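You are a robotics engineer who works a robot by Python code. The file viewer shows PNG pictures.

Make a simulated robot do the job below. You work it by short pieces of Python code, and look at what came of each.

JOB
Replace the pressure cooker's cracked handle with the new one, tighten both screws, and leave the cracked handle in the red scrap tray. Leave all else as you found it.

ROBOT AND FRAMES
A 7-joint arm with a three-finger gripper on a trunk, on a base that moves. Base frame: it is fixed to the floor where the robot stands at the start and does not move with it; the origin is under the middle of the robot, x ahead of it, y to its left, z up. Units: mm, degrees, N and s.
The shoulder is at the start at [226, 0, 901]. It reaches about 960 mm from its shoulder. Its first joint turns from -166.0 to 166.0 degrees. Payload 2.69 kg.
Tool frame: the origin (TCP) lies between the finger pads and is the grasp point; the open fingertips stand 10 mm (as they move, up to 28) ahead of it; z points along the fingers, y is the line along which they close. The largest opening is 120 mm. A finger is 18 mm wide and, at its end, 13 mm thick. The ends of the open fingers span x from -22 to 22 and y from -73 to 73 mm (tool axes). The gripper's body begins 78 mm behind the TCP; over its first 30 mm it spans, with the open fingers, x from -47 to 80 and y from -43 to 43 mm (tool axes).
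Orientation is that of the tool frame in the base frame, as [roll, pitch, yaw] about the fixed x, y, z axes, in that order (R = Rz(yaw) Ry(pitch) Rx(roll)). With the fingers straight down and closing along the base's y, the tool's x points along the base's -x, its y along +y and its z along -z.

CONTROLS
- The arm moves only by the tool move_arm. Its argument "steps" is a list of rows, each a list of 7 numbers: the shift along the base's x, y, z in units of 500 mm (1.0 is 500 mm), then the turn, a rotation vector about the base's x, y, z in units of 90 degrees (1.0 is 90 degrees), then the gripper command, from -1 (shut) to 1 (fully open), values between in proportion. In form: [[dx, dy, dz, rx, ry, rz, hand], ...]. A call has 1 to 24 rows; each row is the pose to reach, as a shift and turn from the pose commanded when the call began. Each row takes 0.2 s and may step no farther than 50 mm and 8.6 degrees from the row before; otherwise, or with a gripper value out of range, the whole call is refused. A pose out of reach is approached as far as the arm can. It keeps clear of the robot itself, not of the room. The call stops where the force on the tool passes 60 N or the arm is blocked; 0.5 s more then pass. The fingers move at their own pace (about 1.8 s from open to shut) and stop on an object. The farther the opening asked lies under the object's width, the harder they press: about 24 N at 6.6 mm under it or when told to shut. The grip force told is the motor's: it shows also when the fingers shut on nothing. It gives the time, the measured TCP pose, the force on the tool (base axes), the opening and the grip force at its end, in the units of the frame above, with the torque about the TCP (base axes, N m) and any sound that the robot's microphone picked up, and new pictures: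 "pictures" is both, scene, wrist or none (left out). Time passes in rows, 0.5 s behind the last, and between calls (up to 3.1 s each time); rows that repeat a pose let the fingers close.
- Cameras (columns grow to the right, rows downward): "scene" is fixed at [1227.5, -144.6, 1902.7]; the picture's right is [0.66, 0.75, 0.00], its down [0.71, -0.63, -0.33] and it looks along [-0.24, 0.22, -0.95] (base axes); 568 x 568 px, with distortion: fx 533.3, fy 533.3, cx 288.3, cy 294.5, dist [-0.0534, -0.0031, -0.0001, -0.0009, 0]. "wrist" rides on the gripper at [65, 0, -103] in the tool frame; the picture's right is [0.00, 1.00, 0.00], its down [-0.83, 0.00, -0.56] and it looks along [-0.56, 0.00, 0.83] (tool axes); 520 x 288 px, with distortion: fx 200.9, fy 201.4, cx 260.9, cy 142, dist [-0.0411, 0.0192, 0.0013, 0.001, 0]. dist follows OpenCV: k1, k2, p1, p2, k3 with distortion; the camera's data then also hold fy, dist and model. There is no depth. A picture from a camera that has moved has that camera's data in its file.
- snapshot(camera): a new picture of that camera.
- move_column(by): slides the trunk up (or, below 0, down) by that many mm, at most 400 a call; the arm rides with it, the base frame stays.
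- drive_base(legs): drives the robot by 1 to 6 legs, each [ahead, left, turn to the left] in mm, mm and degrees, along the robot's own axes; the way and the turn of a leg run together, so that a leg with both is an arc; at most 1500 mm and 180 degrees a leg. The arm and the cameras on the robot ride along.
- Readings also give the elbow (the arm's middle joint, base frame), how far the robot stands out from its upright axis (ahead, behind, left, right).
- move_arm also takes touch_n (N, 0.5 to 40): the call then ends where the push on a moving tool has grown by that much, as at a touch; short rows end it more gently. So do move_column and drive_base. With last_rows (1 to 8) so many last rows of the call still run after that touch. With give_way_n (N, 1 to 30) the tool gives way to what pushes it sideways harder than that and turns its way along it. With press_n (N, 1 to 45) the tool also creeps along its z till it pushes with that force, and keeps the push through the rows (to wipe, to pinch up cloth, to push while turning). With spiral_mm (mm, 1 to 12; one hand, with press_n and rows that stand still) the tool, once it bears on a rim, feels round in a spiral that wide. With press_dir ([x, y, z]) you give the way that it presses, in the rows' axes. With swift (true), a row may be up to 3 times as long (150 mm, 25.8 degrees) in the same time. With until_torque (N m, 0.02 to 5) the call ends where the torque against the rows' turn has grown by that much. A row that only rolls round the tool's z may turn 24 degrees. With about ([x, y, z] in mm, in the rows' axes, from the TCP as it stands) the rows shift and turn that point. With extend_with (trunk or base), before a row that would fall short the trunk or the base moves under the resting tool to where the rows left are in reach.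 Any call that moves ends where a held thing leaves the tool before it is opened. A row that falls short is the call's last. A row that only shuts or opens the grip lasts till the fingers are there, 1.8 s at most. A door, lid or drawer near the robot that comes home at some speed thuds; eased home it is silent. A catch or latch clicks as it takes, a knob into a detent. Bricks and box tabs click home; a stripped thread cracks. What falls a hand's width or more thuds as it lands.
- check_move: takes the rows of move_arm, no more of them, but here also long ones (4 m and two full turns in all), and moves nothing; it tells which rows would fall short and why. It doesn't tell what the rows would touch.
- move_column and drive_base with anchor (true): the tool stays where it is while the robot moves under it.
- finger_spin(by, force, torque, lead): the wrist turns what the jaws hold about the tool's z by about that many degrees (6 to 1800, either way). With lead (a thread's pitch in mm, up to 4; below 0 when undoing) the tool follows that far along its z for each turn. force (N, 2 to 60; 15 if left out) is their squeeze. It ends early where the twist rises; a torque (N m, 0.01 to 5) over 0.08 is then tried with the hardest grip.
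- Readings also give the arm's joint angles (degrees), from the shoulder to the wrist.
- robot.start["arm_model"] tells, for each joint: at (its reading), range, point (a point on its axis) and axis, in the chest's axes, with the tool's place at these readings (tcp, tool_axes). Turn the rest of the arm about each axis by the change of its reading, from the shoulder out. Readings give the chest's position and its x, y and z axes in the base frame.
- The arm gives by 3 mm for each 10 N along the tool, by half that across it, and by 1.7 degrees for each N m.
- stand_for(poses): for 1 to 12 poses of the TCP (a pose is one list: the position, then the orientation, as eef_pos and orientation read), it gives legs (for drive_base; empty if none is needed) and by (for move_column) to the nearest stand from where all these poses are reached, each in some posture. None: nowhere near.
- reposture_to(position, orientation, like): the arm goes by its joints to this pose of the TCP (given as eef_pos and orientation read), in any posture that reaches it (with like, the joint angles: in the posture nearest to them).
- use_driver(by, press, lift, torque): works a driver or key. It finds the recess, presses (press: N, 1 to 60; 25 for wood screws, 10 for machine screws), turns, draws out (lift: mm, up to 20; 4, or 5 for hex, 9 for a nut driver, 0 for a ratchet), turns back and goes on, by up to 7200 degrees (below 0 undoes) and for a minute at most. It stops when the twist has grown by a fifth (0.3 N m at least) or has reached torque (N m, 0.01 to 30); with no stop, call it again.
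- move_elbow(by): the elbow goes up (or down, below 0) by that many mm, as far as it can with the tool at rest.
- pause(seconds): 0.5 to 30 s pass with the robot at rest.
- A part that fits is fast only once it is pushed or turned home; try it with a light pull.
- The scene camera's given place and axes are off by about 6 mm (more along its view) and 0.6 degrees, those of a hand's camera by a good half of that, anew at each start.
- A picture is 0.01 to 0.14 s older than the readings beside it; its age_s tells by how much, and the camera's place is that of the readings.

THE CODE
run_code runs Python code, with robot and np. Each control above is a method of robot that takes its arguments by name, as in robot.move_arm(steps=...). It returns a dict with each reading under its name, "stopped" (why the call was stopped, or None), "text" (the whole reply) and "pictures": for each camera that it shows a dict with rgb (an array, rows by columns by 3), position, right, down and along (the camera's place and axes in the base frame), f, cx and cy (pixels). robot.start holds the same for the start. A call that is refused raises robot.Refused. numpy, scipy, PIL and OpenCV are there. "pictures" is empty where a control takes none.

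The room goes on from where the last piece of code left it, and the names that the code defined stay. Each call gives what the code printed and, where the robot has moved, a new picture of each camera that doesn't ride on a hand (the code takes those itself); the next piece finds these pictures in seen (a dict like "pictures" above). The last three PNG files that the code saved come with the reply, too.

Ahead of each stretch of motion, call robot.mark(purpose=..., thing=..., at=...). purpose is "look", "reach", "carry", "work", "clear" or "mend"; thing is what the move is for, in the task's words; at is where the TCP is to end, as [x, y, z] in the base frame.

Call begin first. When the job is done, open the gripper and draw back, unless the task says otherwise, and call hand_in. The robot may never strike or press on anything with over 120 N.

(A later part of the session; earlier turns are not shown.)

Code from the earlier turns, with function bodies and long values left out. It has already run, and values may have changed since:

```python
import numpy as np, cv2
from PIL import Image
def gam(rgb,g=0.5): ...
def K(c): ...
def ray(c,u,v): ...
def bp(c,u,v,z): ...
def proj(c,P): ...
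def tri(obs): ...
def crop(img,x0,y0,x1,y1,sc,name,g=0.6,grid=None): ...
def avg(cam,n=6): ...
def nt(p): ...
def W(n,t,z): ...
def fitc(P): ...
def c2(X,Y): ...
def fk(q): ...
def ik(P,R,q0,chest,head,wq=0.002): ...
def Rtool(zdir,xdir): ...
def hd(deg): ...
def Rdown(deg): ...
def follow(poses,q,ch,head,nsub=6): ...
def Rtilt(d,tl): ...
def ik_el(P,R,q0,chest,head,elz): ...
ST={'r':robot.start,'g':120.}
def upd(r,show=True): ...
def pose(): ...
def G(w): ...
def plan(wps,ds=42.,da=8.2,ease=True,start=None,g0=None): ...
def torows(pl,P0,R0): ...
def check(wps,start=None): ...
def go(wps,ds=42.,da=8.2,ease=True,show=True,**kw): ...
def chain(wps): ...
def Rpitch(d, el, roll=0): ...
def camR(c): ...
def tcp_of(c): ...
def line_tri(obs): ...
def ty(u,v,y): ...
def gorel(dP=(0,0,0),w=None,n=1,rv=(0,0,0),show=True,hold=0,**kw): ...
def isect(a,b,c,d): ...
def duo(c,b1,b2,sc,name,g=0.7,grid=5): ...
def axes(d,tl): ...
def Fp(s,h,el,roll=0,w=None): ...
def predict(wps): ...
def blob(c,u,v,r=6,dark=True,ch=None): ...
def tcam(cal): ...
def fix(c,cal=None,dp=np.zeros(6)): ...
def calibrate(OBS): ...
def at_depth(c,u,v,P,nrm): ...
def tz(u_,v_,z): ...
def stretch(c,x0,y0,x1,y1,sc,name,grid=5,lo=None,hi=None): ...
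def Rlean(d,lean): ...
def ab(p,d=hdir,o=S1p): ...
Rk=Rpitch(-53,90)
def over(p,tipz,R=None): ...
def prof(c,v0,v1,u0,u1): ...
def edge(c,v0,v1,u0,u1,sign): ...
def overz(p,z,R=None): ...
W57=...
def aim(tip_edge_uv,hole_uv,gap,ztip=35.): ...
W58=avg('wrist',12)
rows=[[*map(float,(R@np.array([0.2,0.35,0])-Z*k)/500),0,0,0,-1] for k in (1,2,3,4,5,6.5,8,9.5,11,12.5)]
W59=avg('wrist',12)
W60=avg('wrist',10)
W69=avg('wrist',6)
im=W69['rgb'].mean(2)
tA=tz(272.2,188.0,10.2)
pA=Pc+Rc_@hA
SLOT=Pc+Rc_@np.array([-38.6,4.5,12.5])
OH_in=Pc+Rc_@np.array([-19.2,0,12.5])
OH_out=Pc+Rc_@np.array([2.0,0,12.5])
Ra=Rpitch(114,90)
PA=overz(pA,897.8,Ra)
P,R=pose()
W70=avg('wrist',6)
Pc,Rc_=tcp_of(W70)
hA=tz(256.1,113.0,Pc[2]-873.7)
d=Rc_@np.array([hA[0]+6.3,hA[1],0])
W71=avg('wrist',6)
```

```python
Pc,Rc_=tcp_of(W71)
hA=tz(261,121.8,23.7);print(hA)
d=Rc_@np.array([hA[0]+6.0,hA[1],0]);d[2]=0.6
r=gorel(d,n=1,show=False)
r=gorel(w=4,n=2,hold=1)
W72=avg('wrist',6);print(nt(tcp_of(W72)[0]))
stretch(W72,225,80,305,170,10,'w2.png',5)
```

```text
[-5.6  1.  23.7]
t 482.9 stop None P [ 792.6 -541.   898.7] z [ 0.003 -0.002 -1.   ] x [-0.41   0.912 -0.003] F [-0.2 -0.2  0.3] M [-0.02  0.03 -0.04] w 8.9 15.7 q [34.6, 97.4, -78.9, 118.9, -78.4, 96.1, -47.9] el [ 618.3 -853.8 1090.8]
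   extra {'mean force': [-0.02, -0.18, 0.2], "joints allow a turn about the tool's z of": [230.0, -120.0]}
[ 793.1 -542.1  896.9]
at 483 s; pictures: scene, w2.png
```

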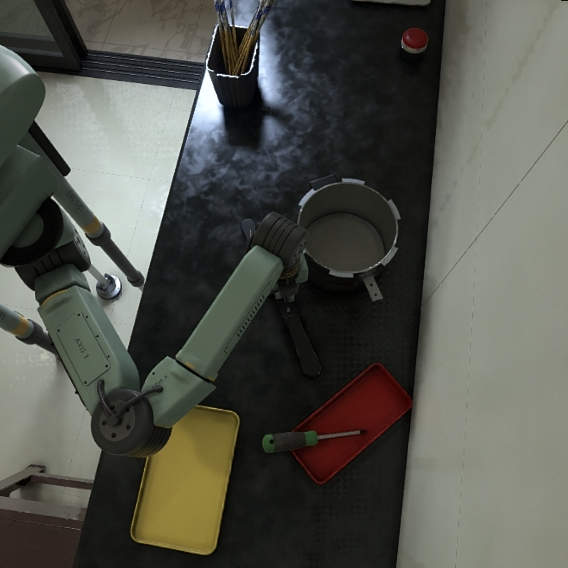

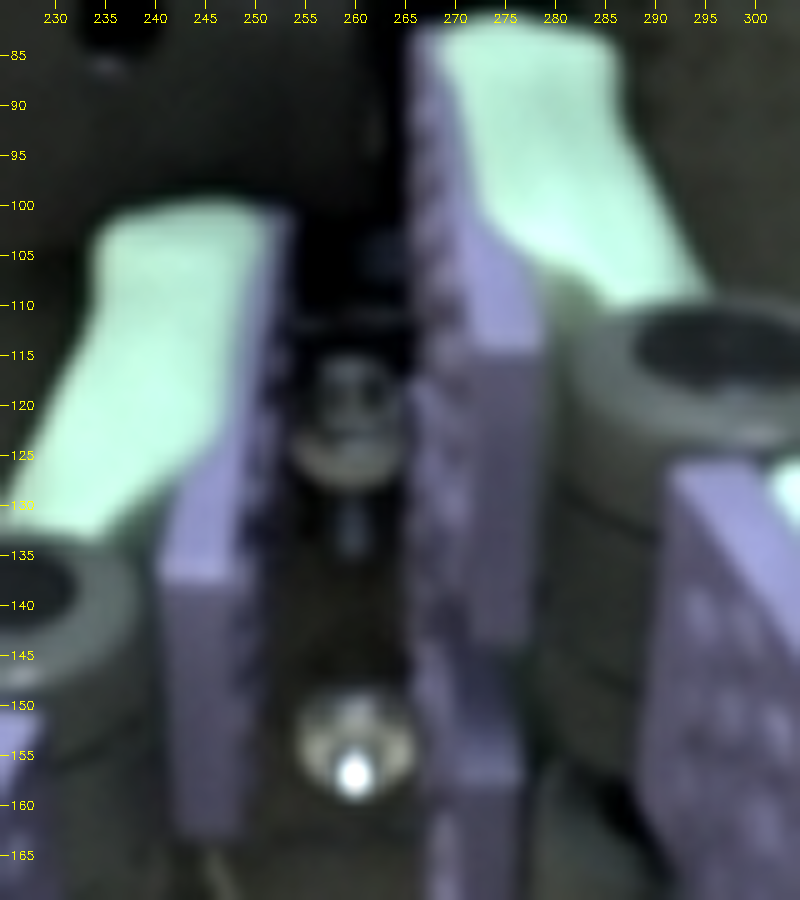

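```python
Rs=Rpitch(30.8,90)
PS=SLOT+10.5*hd(30.8);PS[2]=897.8
robot.mark(purpose="mend",thing="toppled screw",at=list(map(float,PS)))
P,R=pose()
r=go([(P+[0,0,14],Rpitch(110,90),None),(PS+[0,0,24],Rpitch(70,90),None),(PS+[0,0,18],Rs,None)],ds=14)
W73=avg('wrist',6);print(nt(tcp_of(W73)[0]))
crop(W73,0,0,520,288,2,'w.png',0.7,20)
stretch(W73,225,70,305,160,10,'w2.png',5)
```

```text
t 485.8 stop None P [ 794.  -536.3  914.7] z [-0.  0. -1.] x [0.86  0.511 0.   ] F [0.3 0.4 0.4] M [0.03 0.01 0.  ] w 8.9 16.0 q [35.3, 107.9, -82.4, 117.7, -70.7, 88.2, 33.1] el [ 604.4 -844.5 1152.3]
   extra {"joints allow a turn about the tool's z of": [140.0, -210.0]}
[ 794.4 -536.2  915.2]
at 486 s; pictures: scene, w.png, w2.png
```

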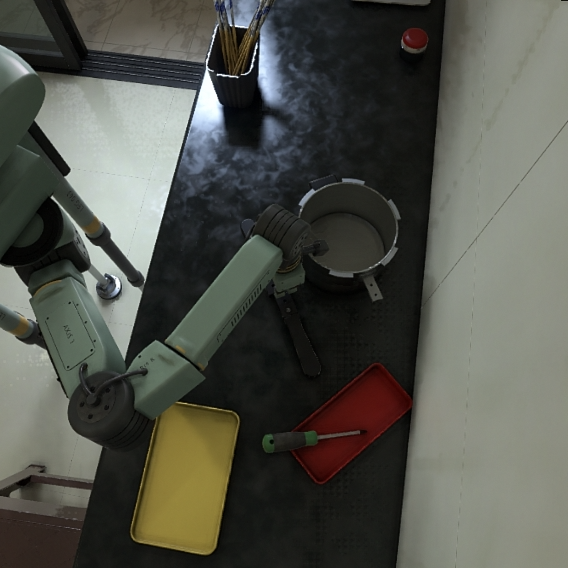

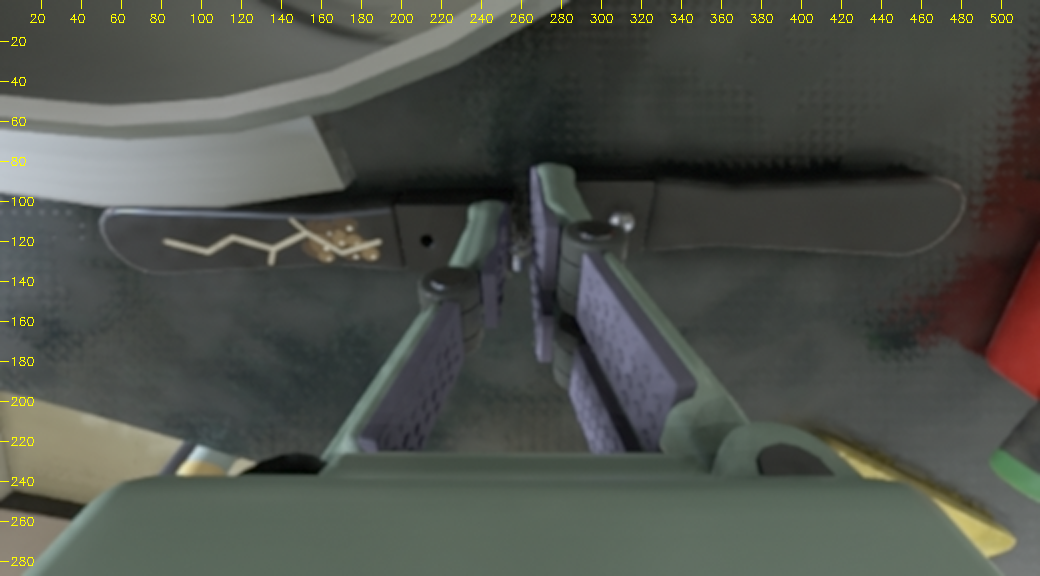

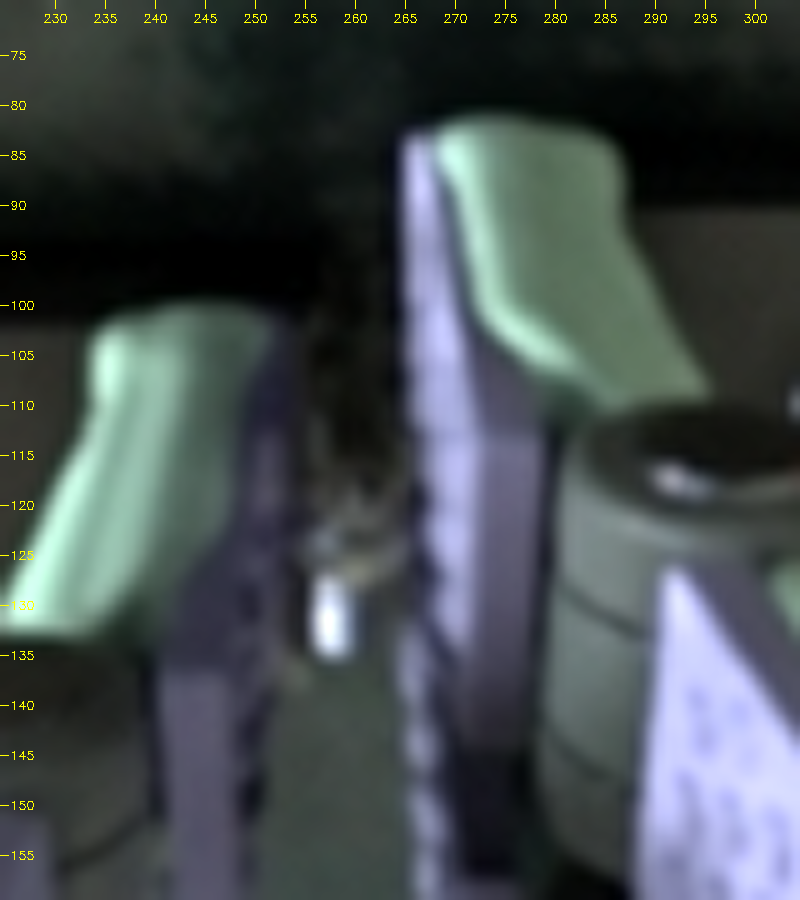

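```python
stretch(W73,180,80,345,145,7,'w2.png',10,lo=10,hi=80)
im=W73['rgb'].mean(2)
def valley(im,v,u0,u1):
    p=im[v-1:v+2,u0:u1].mean(0);i=np.argmin(p[1:-1])+1;a,b,c=p[i-1:i+2];return u0+i+0.5*(a-c)/(a-2*b+c)
zt=tcp_of(W73)[0][2]-869
for v in (106,114,122,128):
    u=valley(im,v,192,206);print('old',v,round(u,2),tz(u,v,zt))
for v in (94,102,110,117):
    u=valley(im,v,319,333);print('new',v,round(u,2),tz(u,v,zt))
print('old hole',tz(213.3,119.5,zt),'B',tz(310.5,110,zt-3.5),'old side',tz(215,101.8,zt),'new side',tz(300,90,zt))
```

```text
old 106 196.67 [ -3.1 -51.6  46.2]
old 114 198.13 [-10.2 -51.6  46.2]
old 122 199.57 [-17.8 -51.6  46.2]
old 128 200.81 [-23.6 -51.5  46.2]
new 94 327.35 [ 7.3 53.2 46.2]
new 102 326.25 [ 0.6 53.5 46.2]
new 110 324.37 [-6.4 53.2 46.2]
new 117 323.19 [-12.7  53.3  46.2]
old hole [-15.4 -39.5  46.2] B [-4.8 40.8 42.7] old side [  0.5 -36.1  46.2] new side [10.4 31.3 46.2]
at 486 s; pictures: w2.png
```

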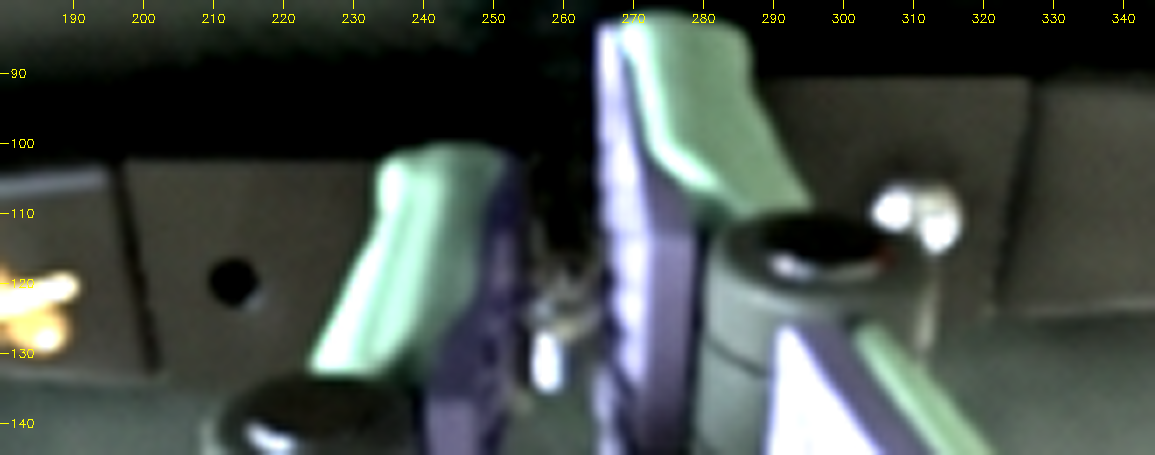

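```python
Pc,Rc_=tcp_of(W73)
d=Rc_@np.array([0.5,0.85,0]);d[2]=-15.5
r=gorel(d,n=3,touch_n=3)
W74=avg('wrist',6);Pc=tcp_of(W74)[0];print(nt(Pc))
im=W74['rgb'].mean(2);zt=30.5
stretch(W74,170,90,355,155,6,'w2.png',10,lo=10,hi=80)
for v in (116,124,132):
    u=valley(im,v,184,202);print('old',v,round(u,2),tz(u,v,zt))
for v in (104,112,120):
    u=valley(im,v,322,340);print('new',v,round(u,2),tz(u,v,zt))
```

```text
t 486.9 stop None P [ 794.7 -536.6  900.5] z [-0.002  0.001 -1.   ] x [ 0.858  0.514 -0.002] F [-1.1  0.2  0. ] M [-0.    0.01 -0.03] w 8.9 16.5 q [35.2, 106.9, -84.2, 118.2, -72.3, 87.1, 33.2] el [ 607.2 -846.7 1144.7]
   extra {"joints allow a turn about the tool's z of": [140.0, -210.0]}
[ 795.1 -538.7  900.7]
old 116 190.01 [ -4.3 -52.6  30.5]
old 124 191.81 [-11.2 -52.5  30.5]
old 132 193.71 [-18.3 -52.3  30.5]
new 104 331.39 [ 5.5 52.1 30.5]
new 112 329.89 [-0.8 52.2 30.5]
new 120 328.15 [-7.5 52.1 30.5]
at 487 s; pictures: scene, w2.png
```

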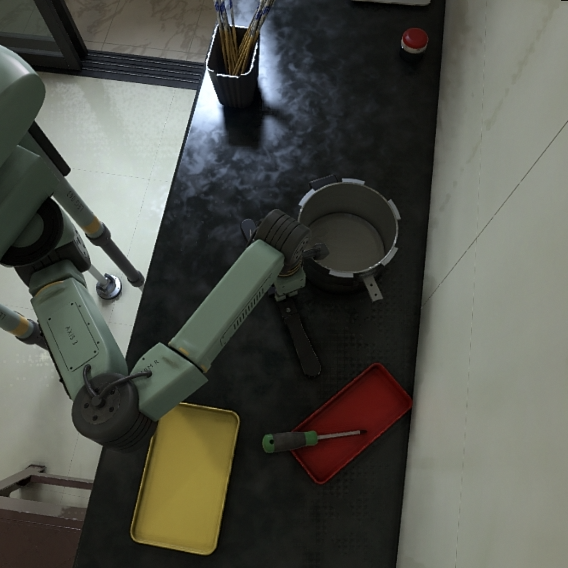

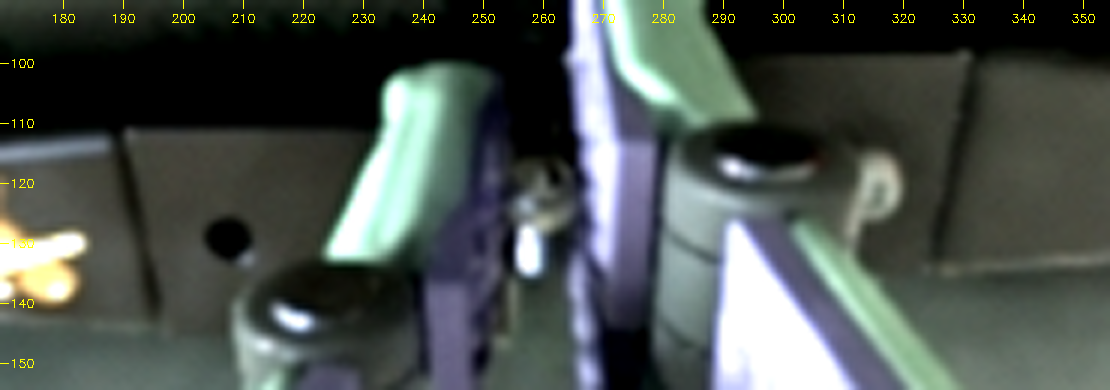

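```python
r=gorel([0,0,-1.4],n=1,show=False)
ST['g']=11
r=gorel(w=18,n=1,hold=2)
W75=avg('wrist',6);Pc=tcp_of(W75)[0];print(nt(Pc))
stretch(W75,225,85,305,165,10,'w2.png',5)
```

```text
t 488.4 stop None P [ 793.9 -536.5  898.5] z [-0.002  0.001 -1.   ] x [ 0.858  0.514 -0.002] F [-1.1  0.7 -0.5] M [-0.01  0.01 -0.01] w 18.3 0.1 q [35.2, 106.8, -84.3, 118.3, -72.5, 87.0, 33.2] el [ 608.9 -846.7 1145.1]
   extra {'mean force': [-0.1, -0.08, 0.07], "joints allow a turn about the tool's z of": [140.0, -210.0]}
[ 795.3 -538.6  898.7]
at 488 s; pictures: scene, w2.png
```

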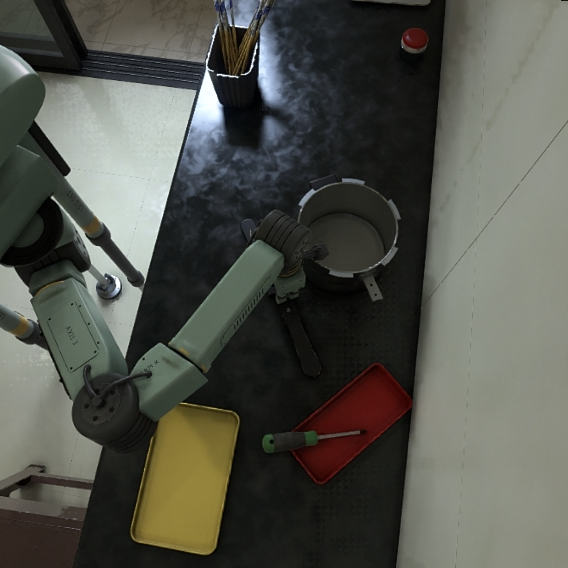

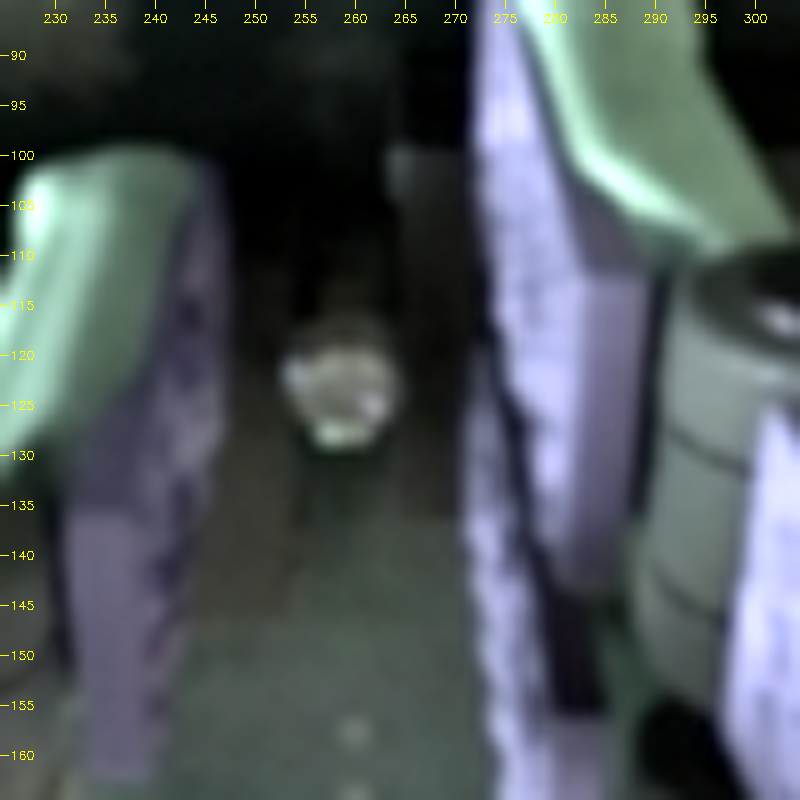

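```python
W75=avg('wrist',14)
a=crop(np.clip(W75['rgb']*2.2,0,255),240,95,280,145,14,'tmp.png',0.6,5).copy()
b=crop(np.clip(W60['rgb']*1.0,0,255),240,95,280,145,14,'tmp.png',0.6,5).copy()
Image.fromarray(np.hstack([a,b])).save('m.png')
for z in (24,25,26,27): print(z,tz(258.6,124,z))
```

```text
24 [-7.6 -0.7 24. ]
25 [-8.2 -0.8 25. ]
26 [-8.7 -0.8 26. ]
27 [-9.2 -0.8 27. ]
at 488 s; pictures: tmp.png, m.png
```

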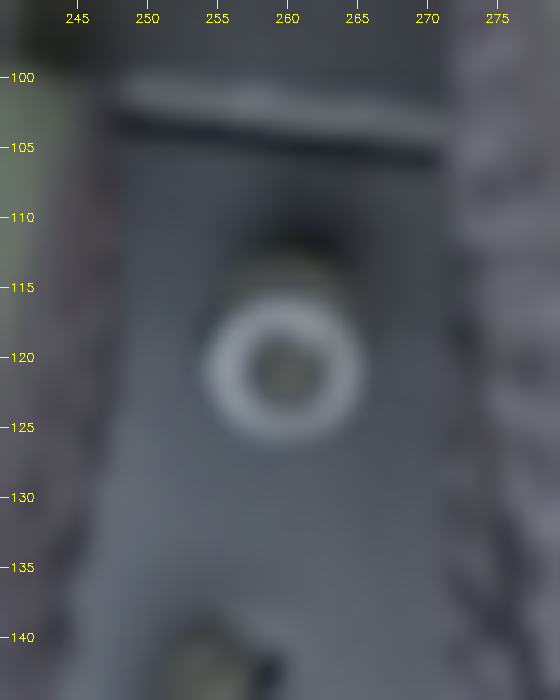

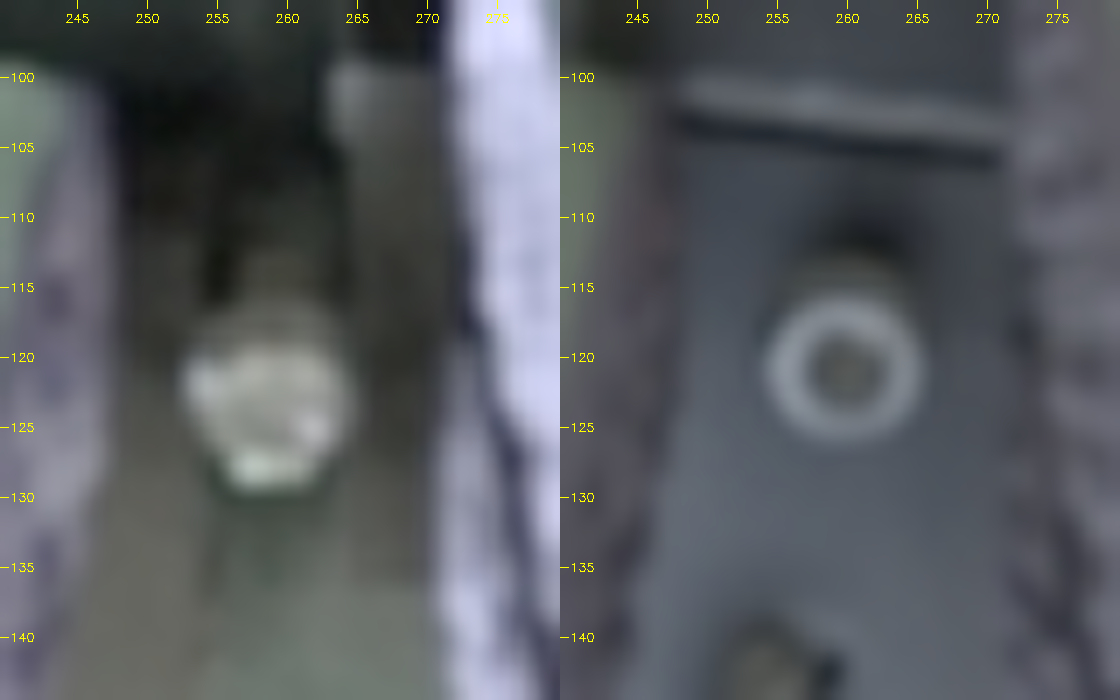

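```python
Pc,Rc_=tcp_of(W75)
d=Rc_@np.array([-2.2,-0.8,0]);d[2]=-0.5
robot.mark(purpose="reach",thing="screw",at=list(map(float,Pc+d)))
r=gorel(d,n=1,show=False)
r=gorel(w=2,n=2,hold=1)
W76=avg('wrist',6);Pc=tcp_of(W76)[0];print(nt(Pc))
stretch(W76,235,95,285,145,14,'w2.png',5)
```

```text
t 490.2 stop None P [ 792.6 -537.8  898.2] z [ 0. -0. -1.] x [0.861 0.509 0.   ] F [ 0.1 -0.5  0.7] M [-0.01  0.01 -0.03] w 8.7 23.7 q [35.4, 106.8, -84.3, 118.7, -72.5, 86.8, 33.7] el [ 608.1 -846.7 1140.3]
   extra {'mean force': [-0.03, 0.12, 0.21], "joints allow a turn about the tool's z of": [140.0, -210.0]}
[ 792.3 -536.8  897.5]
at 490 s; pictures: scene, w2.png
```

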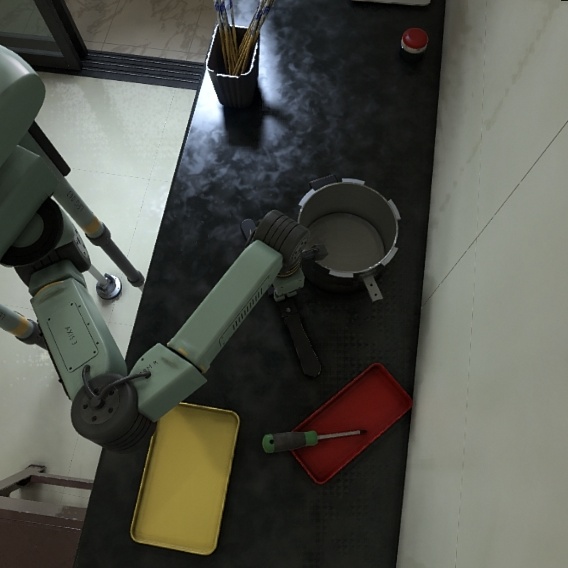

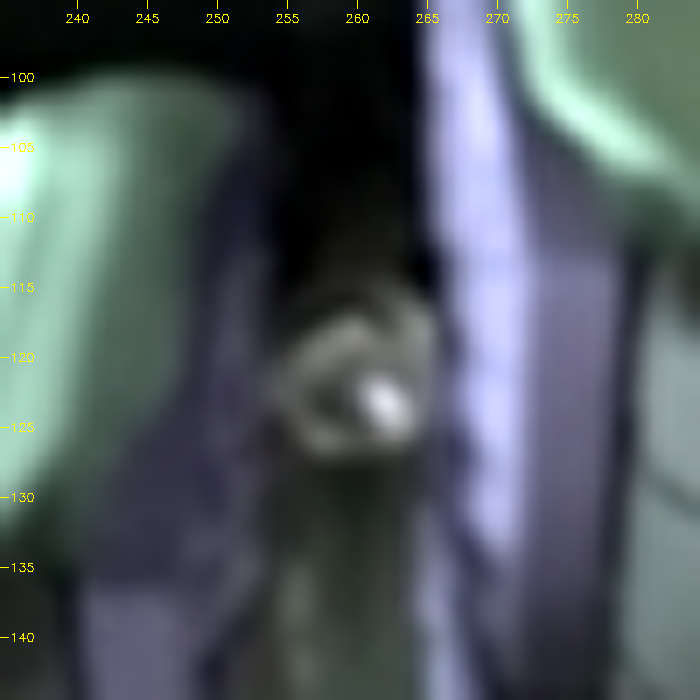

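```python
OH_out=W(760,-510,869);OH_in=OH_out+21.2*hd(-59.2)
Pt=overz(OH_out,906.3+9)
robot.mark(purpose="carry",thing="screw",at=list(map(float,overz(OH_out,898))))
P,R=pose()
r=go([(P+[0,0,17],R,None),(P*0.6+Pt*0.4+[0,0,19],Rpitch(-8,90),None),(Pt,Rk,None)],ds=14)
W77=avg('wrist',8);Pc=tcp_of(W77)[0];print(nt(Pc))
stretch(W77,235,85,285,145,14,'w2.png',5)
```

```text
t 493.1 stop None P [ 763.  -514.4  914.6] z [ 0.005  0.002 -1.   ] x [ 0.602 -0.799  0.002] F [-0.1 -0.2  0.1] M [ 0.01  0.   -0.01] w 8.7 23.9 q [34.8, 108.9, -81.5, 122.9, -69.8, 86.6, 122.5] el [ 603.8 -844.3 1158.2]
   extra {"joints allow a turn about the tool's z of": [50.0, -300.0]}
[ 763.2 -513.7  916.2]
at 493 s; pictures: scene, w2.png
```

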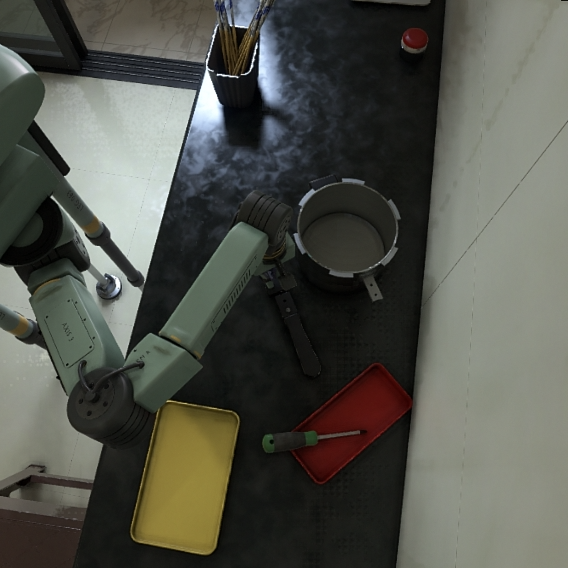

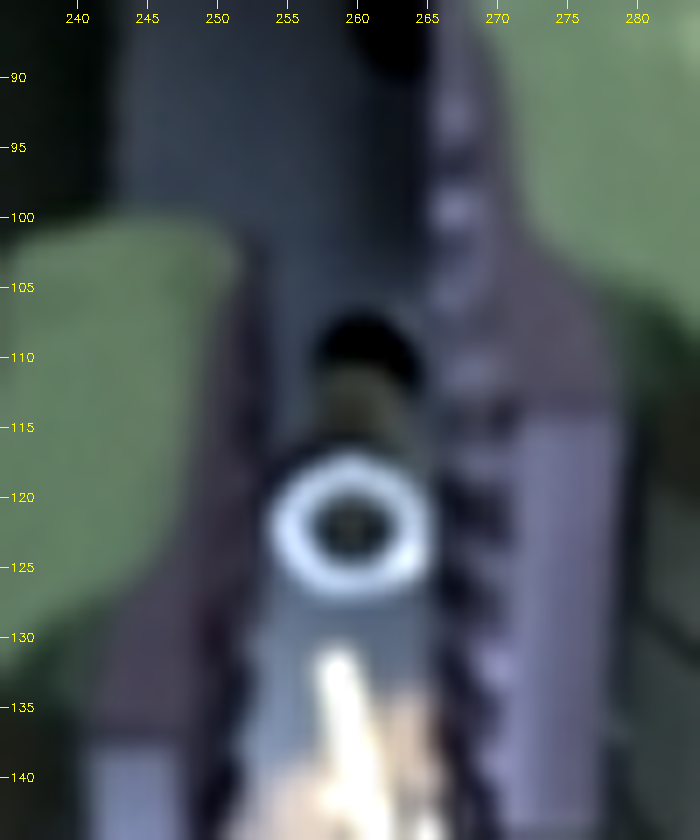

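```python
im=W77['rgb']
np.set_printoptions(linewidth=200,suppress=True)
print('    ',np.arange(254,268))
for v in range(104,120): print(v,np.round(im[v,254:268].mean(1)).astype(int), np.round((im[v,259:262,0]-im[v,259:262,2]).mean()))
print(aim((260.1,110.7),(260.7,110.7),9.3))
print(tz(259.6,122.1,24.5))
ims=[]
for c in (W57,W58,W77):
    ims.append(stretch(c,248,98,272,132,16,'tmp.png',5).copy())
Image.fromarray(np.hstack(ims)).save('m.png')
print(nt(tcp_of(W57)[0]),nt(tcp_of(W58)[0]),nt(tcp_of(W59)[0]))
```

```text
[254 255 256 257 258 259 260 261 262 263 264 265 266 267]
104 [38 42 41 40 38 36 34 32 32 31 32 37 46 51] -10.0
105 [38 42 42 41 39 37 36 35 34 34 35 42 53 55] -10.0
106 [37 42 42 41 39 36 35 35 37 40 40 46 55 57] -10.0
107 [36 42 42 40 35 28 23 24 31 42 45 44 48 51] -8.0
108 [36 42 41 36 25 13  6  6 15 31 43 44 45 47] -5.0
109 [35 41 39 30 16  5  2  1  2 14 31 42 46 48] -3.0
110 [33 40 38 27 17 15 14 12  7  4 21 39 47 52] -1.0
111 [33 40 39 30 27 30 30 28 22 12 16 34 48 56] -0.0
112 [33 40 41 35 34 36 36 37 34 25 22 35 47 55] 0.0
113 [33 40 42 37 33 33 34 37 40 36 31 37 42 45] 0.0
114 [33 41 42 37 32 31 31 35 42 41 39 39 38 38] 1.0
115 [33 40 40 34 30 28 29 34 40 44 43 41 38 36] -0.0
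116 [34 37 33 28 27 28 29 31 37 43 44 43 40 41] -5.0
117 [30 30 27 31 44 57 59 48 42 42 46 46 43 46] -13.0
118 [26 29 45 64 79 91 93 82 72 60 50 47 39 42] -18.0
119 [28 49 79 94 94 89 89 92 95 85 64 46 31 30] -18.0
tip [-4.6  0.3 35. ] hole [-6.4  0.7 44.3]
[-1.8  0.4  0. ]
[-6.3 -0.  24.5]
[ 813.1 -581.4  919.2] [ 813.3 -580.   908.6] [ 813.5 -580.3  896.4]
at 493 s; pictures: tmp.png, m.png
```

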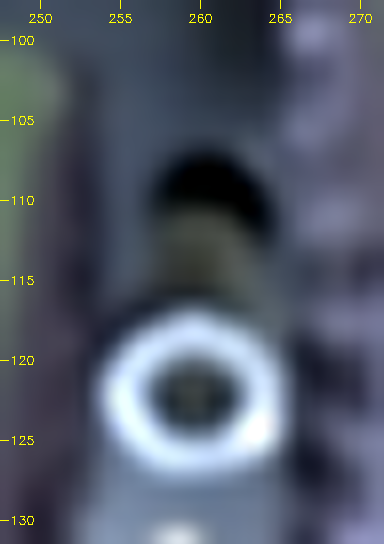

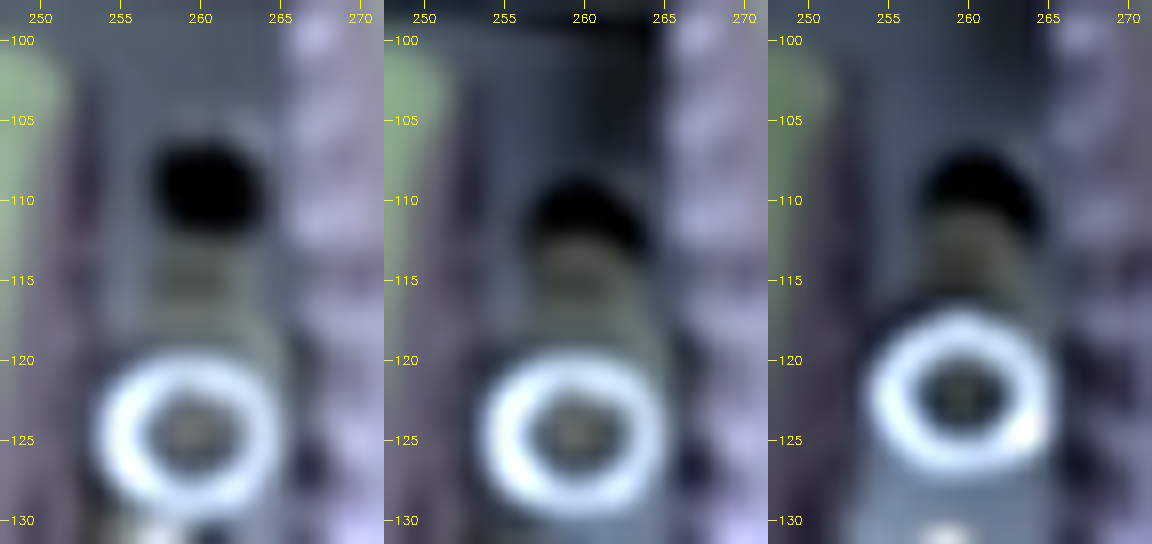

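```python
print('B before:',aim((259.7,112.0),(259.9,112.4),2.3,37.3),tz(259.4,124.5,22))
d0=aim((260.0,110.3),(260.6,110.8),6.7,39.8);print(d0)
Pc,Rc_=tcp_of(W77)
d=Rc_@(d0);d[2]=-4.5
r=gorel(d,n=2,touch_n=1.5)
W78=avg('wrist',8);Pc=tcp_of(W78)[0];print(nt(Pc))
ims=[stretch(c,248,98,272,132,16,'tmp.png',5).copy() for c in (W58,W77,W78)]
Image.fromarray(np.hstack(ims)).save('m.png')
im=W78['rgb'];print('    ',np.arange(254,268))
for v in range(104,116): print(v,np.round(im[v,254:268].mean(1)).astype(int))
```

```text
tip [-6.7 -0.  37.3] hole [-5.7  0.1 39.6]
B before: [1.  0.1 0. ] [-6.9 -0.1 22. ]
tip [-6.4  0.2 39.8] hole [-7.5  0.7 46.5]
[-1.1  0.5  0. ]
t 493.9 stop None P [ 762.9 -514.5  909.3] z [ 0.004  0.001 -1.   ] x [ 0.605 -0.797  0.002] F [ 0.4 -0.7 -0.2] M [-0.    0.04 -0.01] w 8.7 24.0 q [34.7, 108.6, -82.0, 123.3, -70.3, 86.1, 122.6] el [ 608.6 -839.5 1156.3]
   extra {"joints allow a turn about the tool's z of": [50.0, -300.0]}
[ 763.5 -514.6  910.3]
     [254 255 256 257 258 259 260 261 262 263 264 265 266 267]
104 [33 37 36 34 31 27 23 18 17 17 17 28 42 49]
105 [34 38 37 34 30 26 21 17 16 16 20 33 49 54]
106 [34 38 37 34 30 25 21 17 16 17 21 35 51 55]
107 [33 39 38 34 30 25 19 16 18 19 21 31 45 50]
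108 [32 39 38 32 25 19 12 12 19 22 23 29 41 46]
109 [32 38 35 25 14  9  5  5 11 17 22 30 42 49]
110 [31 36 30 18 11 14 15 13  9  9 18 32 44 53]
111 [32 35 28 20 23 28 30 28 22 13 18 34 47 55]
112 [33 36 29 24 30 35 36 36 34 24 21 34 45 53]
113 [35 38 33 29 30 33 33 36 39 32 27 34 39 44]
114 [35 40 39 34 30 29 30 34 38 36 33 35 36 36]
115 [34 39 37 32 27 25 26 30 36 38 38 38 36 36]
at 494 s; pictures: scene, tmp.png, m.png
```

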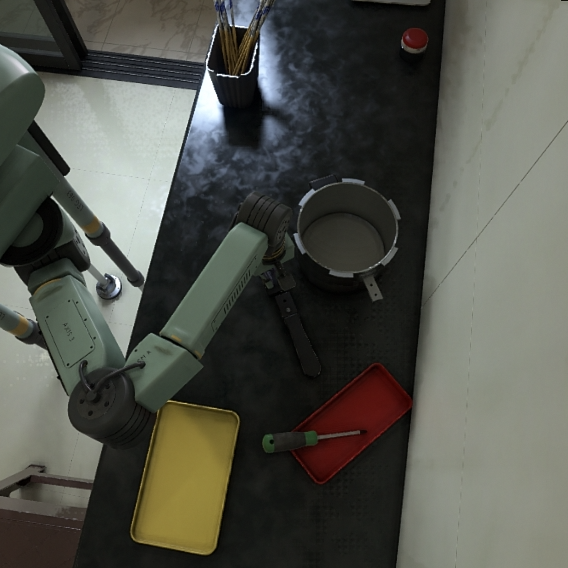

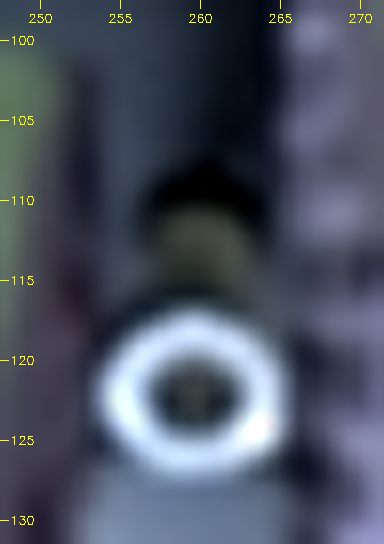

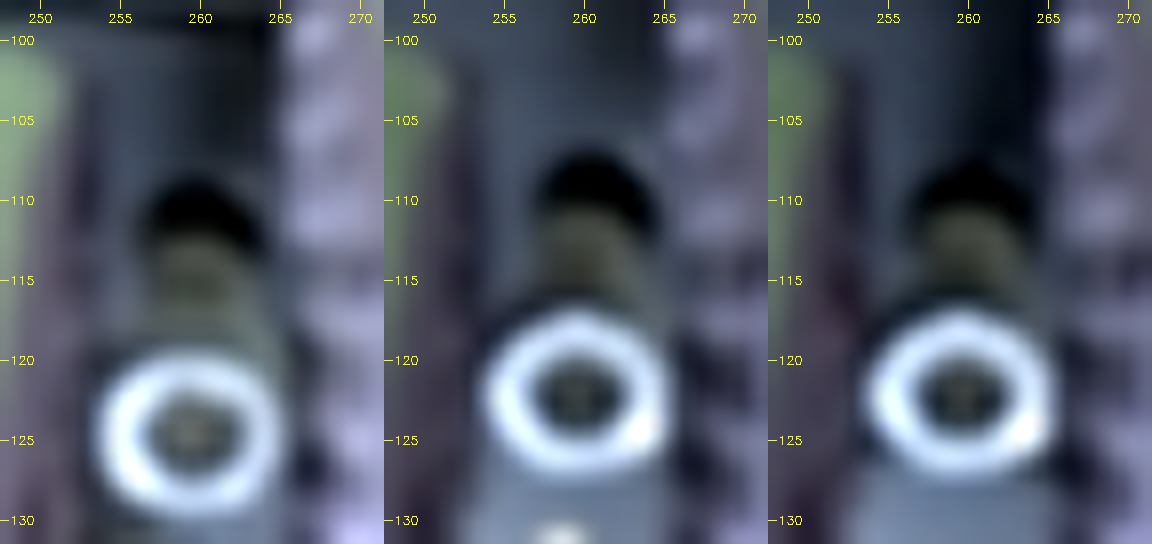

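```python
r=gorel([0,0,-11.5],n=7,touch_n=1.5)
W79=avg('wrist',6);Pc=tcp_of(W79)[0];print(nt(Pc))
stretch(W79,235,85,285,145,14,'w2.png',5)
```

```text
t 496.0 stop None P [ 762.  -512.7  898.4] z [ 0.001  0.001 -1.   ] x [ 0.606 -0.795  0.   ] F [-0.4  0.5  0.3] M [ 0.02 -0.03  0.02] w 8.7 24.1 q [34.4, 107.4, -83.1, 123.9, -71.8, 85.8, 123.3] el [ 610.4 -842.9 1150.1]
   extra {"joints allow a turn about the tool's z of": [50.0, -300.0]}
[ 761.5 -512.7  897.3]
at 496 s; pictures: scene, w2.png
```

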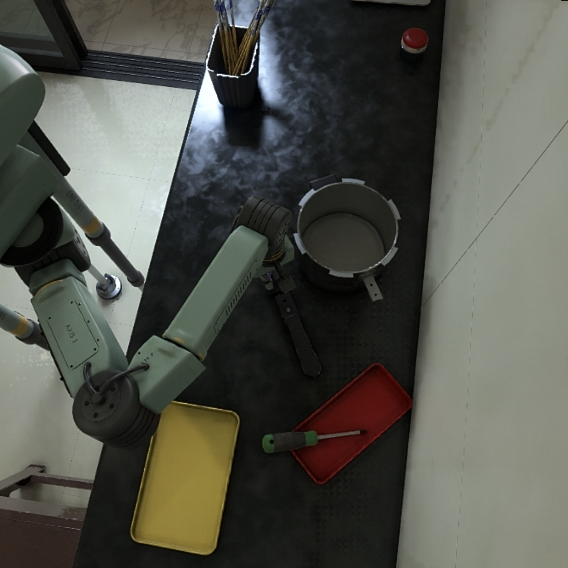

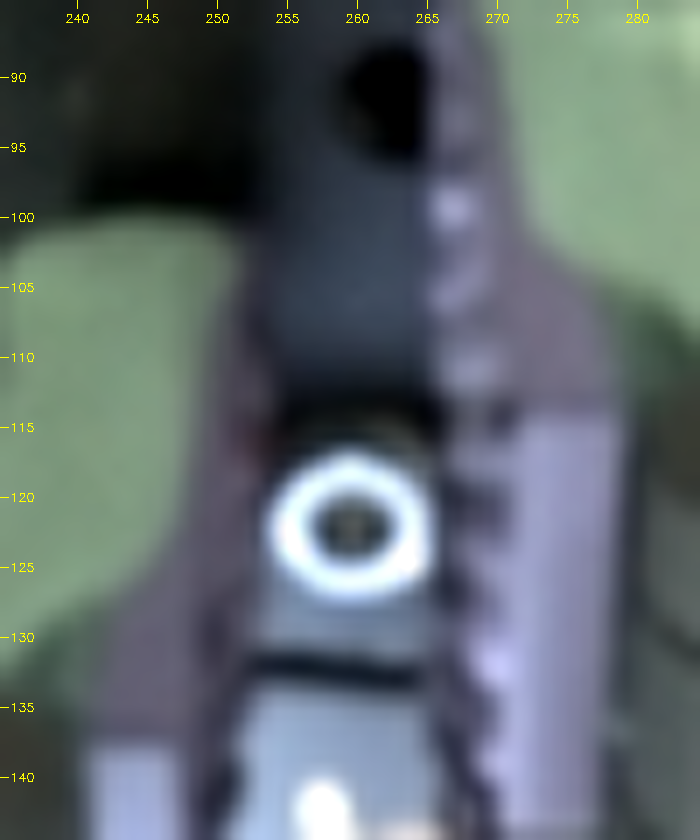

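```python
PARK_A=(W(762,-513.3,898),)
PB=W(812.9,-579.8,897.8)
robot.mark(purpose="clear",thing="screw",at=list(map(float,pose()[0]+[0,0,10])))
ST['g']=11
r=gorel(w=18,n=1,hold=1,show=False)
robot.mark(purpose="reach",thing="second screw",at=list(map(float,PB)))
P,R=pose()
r=go([(P+[0,0,9],R,18),((P+PB)/2+[0,0,13],Rk,18),(PB+[0,0,8],Rk,18)],ds=20)
W80=avg('wrist',6);Pc=tcp_of(W80)[0];print(nt(Pc))
stretch(W80,225,85,305,195,9,'w2.png',5)
```

```text
t 498.3 stop None P [ 814.5 -580.7  905.8] z [ 0.001  0.005 -1.   ] x [ 0.599 -0.801 -0.003] F [ 0.  -0.4  0. ] M [ 0.01 -0.01 -0.04] w 17.9 0.0 q [39.4, 106.2, -84.0, 114.9, -72.8, 88.4, 110.0] el [ 586.4 -862.2 1139. ]
   extra {"joints allow a turn about the tool's z of": [70.0, -280.0]}
[ 813.8 -580.6  905.6]
at 498 s; pictures: scene, w2.png
```

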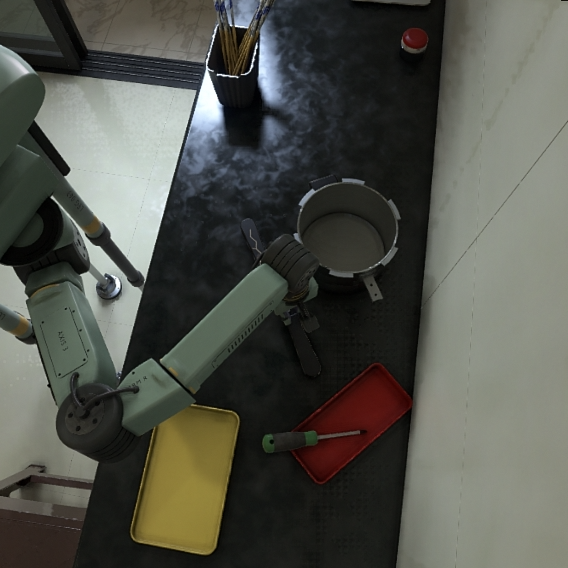

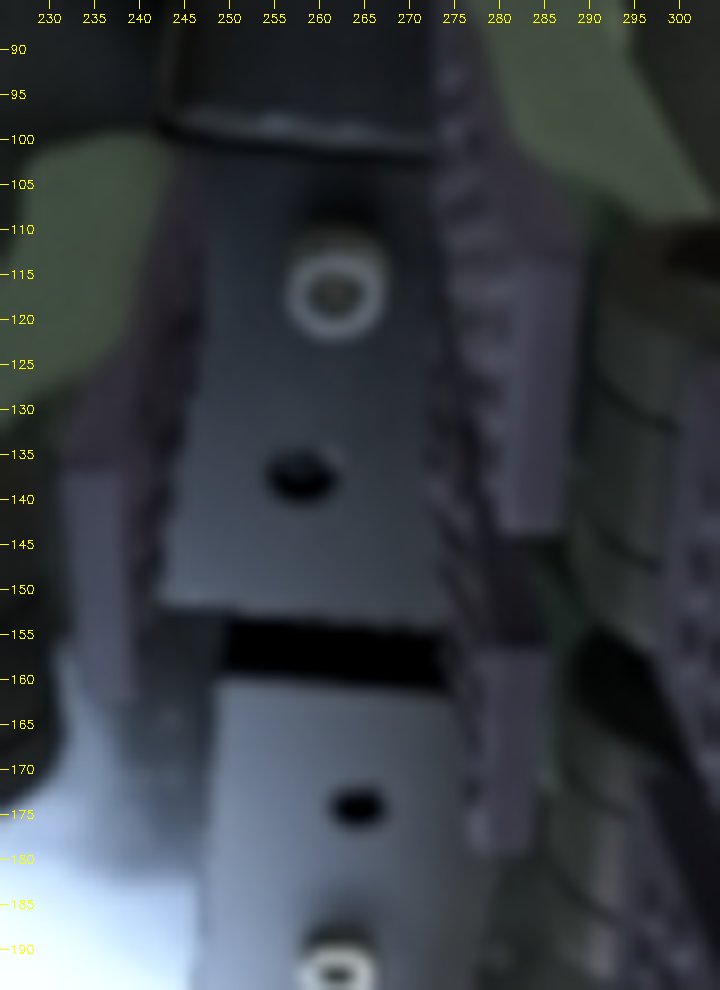

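```python
Pc,Rc_=tcp_of(W80)
hB=tz(261.7,117.6,Pc[2]-873);oi=tz(264.2,174.2,Pc[2]-869);print(hB,oi)
B2OLD=Rc_@np.array([oi[0]-hB[0],oi[1]-hB[1],0])
print('new holes',nt(Pc+Rc_@hB),nt(Pc+Rc_@tz(258,137.7,Pc[2]-869)))
d=Rc_@np.array([hB[0]+6.3,hB[1],0]);d[2]=-5
r=gorel(d,n=1,show=False)
r=gorel([0,0,-4.5],n=3,touch_n=2.0)
W81=avg('wrist',4);print(nt(tcp_of(W81)[0]))
stretch(W81,235,95,285,145,14,'w2.png',5)
```

```text
[-6.7  1.5 32.6] [-68.3   4.2  36.6]
new holes [ 808.6 -576.   873. ] [ 798.6 -557.7  869. ]
t 500.1 stop stopped in row 3: the force on the tool changed by as much as was asked; the commanded pose now lies on the row's line, as far along as the tool got P [ 814.1 -580.8  898.5] z [ 0.001  0.001 -1.   ] x [ 0.599 -0.801  0.   ] F [-0.5  0.5  0.7] M [0.   0.02 0.  ] w 17.9 0.1 q [39.7, 105.8, -84.7, 115.6, -73.6, 87.7, 110.2] el [ 587.6 -864.4 1137.6]
   extra {"joints allow a turn about the tool's z of": [70.0, -280.0], 'stopped in row 3': "the force on the tool changed by as much as was asked; the commanded pose now lies on the row's line, as far along as the tool got"}
[ 811.7 -582.   897.8]
at 500 s; pictures: scene, w2.png
```

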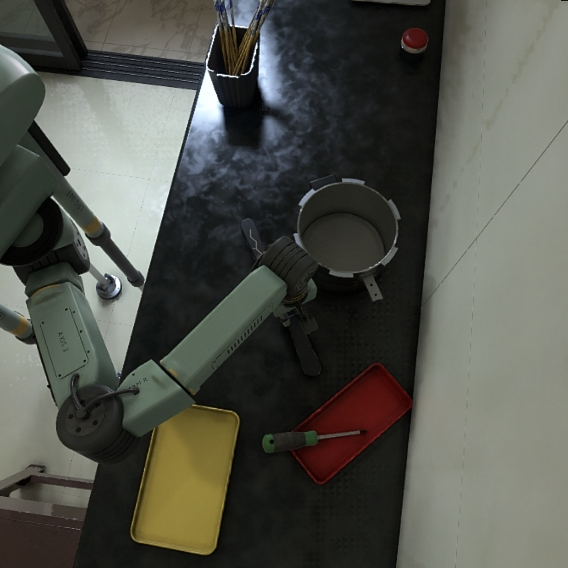

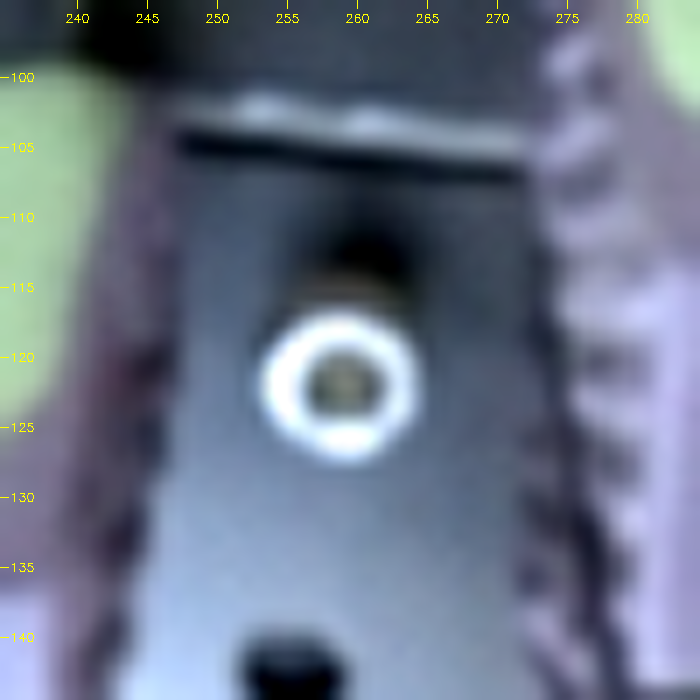

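```python
P,R=pose()
d=R@np.array([0,-0.5,0]);d[2]=0.3
r=gorel(d,w=12,n=1,show=False)
r=gorel(w=2,n=1,hold=2)
assert 7.5<r['grip_width']<10
robot.mark(purpose="carry",thing="second screw",at=list(map(float,P+B2OLD)))
rows=[np.array([0,0,7.]),np.array([0,0,16.])+B2OLD*0.02,np.array([0,0,22.])+B2OLD*0.25,np.array([0,0,23.])+B2OLD*0.6,np.array([0,0,20.])+B2OLD*0.9,np.array([0,0,18.])+B2OLD]
r=upd(robot.move_arm(steps=[[*map(float,x/500),0,0,0,G(2)] for x in rows]))
W82=avg('wrist',8);Pc=tcp_of(W82)[0];print(nt(Pc))
ims=[stretch(c,248,98,272,132,16,'tmp.png',5).copy() for c in (W77,W82)]
Image.fromarray(np.hstack(ims)).save('m.png')
im=W82['rgb'];print('    ',np.arange(254,268))
for v in range(102,118): print(v,np.round(im[v,254:268].mean(1)).astype(int))
```

```text
t 501.9 stop None P [ 812.  -581.5  900.5] z [ 0.004  0.001 -1.   ] x [ 0.599 -0.801  0.002] F [0.4 0.2 2.5] M [ 0.01 -0.01  0.01] w 0.4 17.9 q [39.7, 105.9, -84.6, 115.6, -73.5, 87.8, 110.2] el [ 587.7 -865.4 1138.2]
   extra {'mean force': [0.36, -0.58, 1.92], "joints allow a turn about the tool's z of": [70.0, -280.0]}
Traceback (most recent call last):
  File "code129", line 6, in <module>
    assert 7.5<r['grip_width']<10
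           ^^^^^^^^^^^^^^^^^^^^^^
AssertionError
at 502 s; pictures: scene
```

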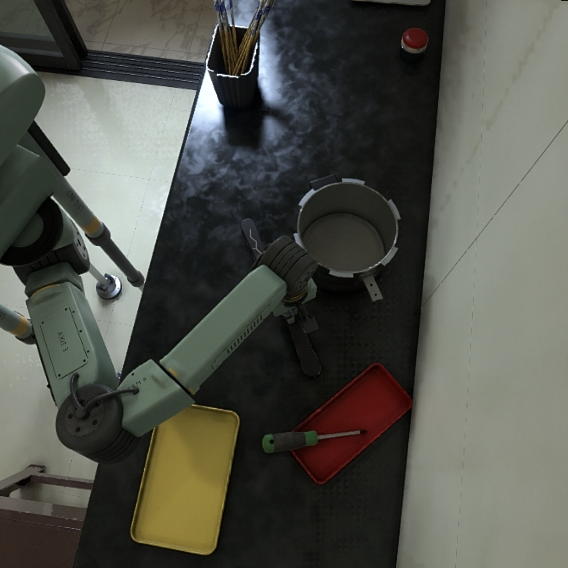

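```python
W82=avg('wrist',6);print(nt(tcp_of(W82)[0]))
stretch(W82,225,70,305,170,9,'w2.png',5)
S=avg('scene',4);stretch(S,240,270,340,390,8,'s2.png',10)
```

```text
[ 812.6 -580.4  899.5]
at 502 s; pictures: w2.png, s2.png
```

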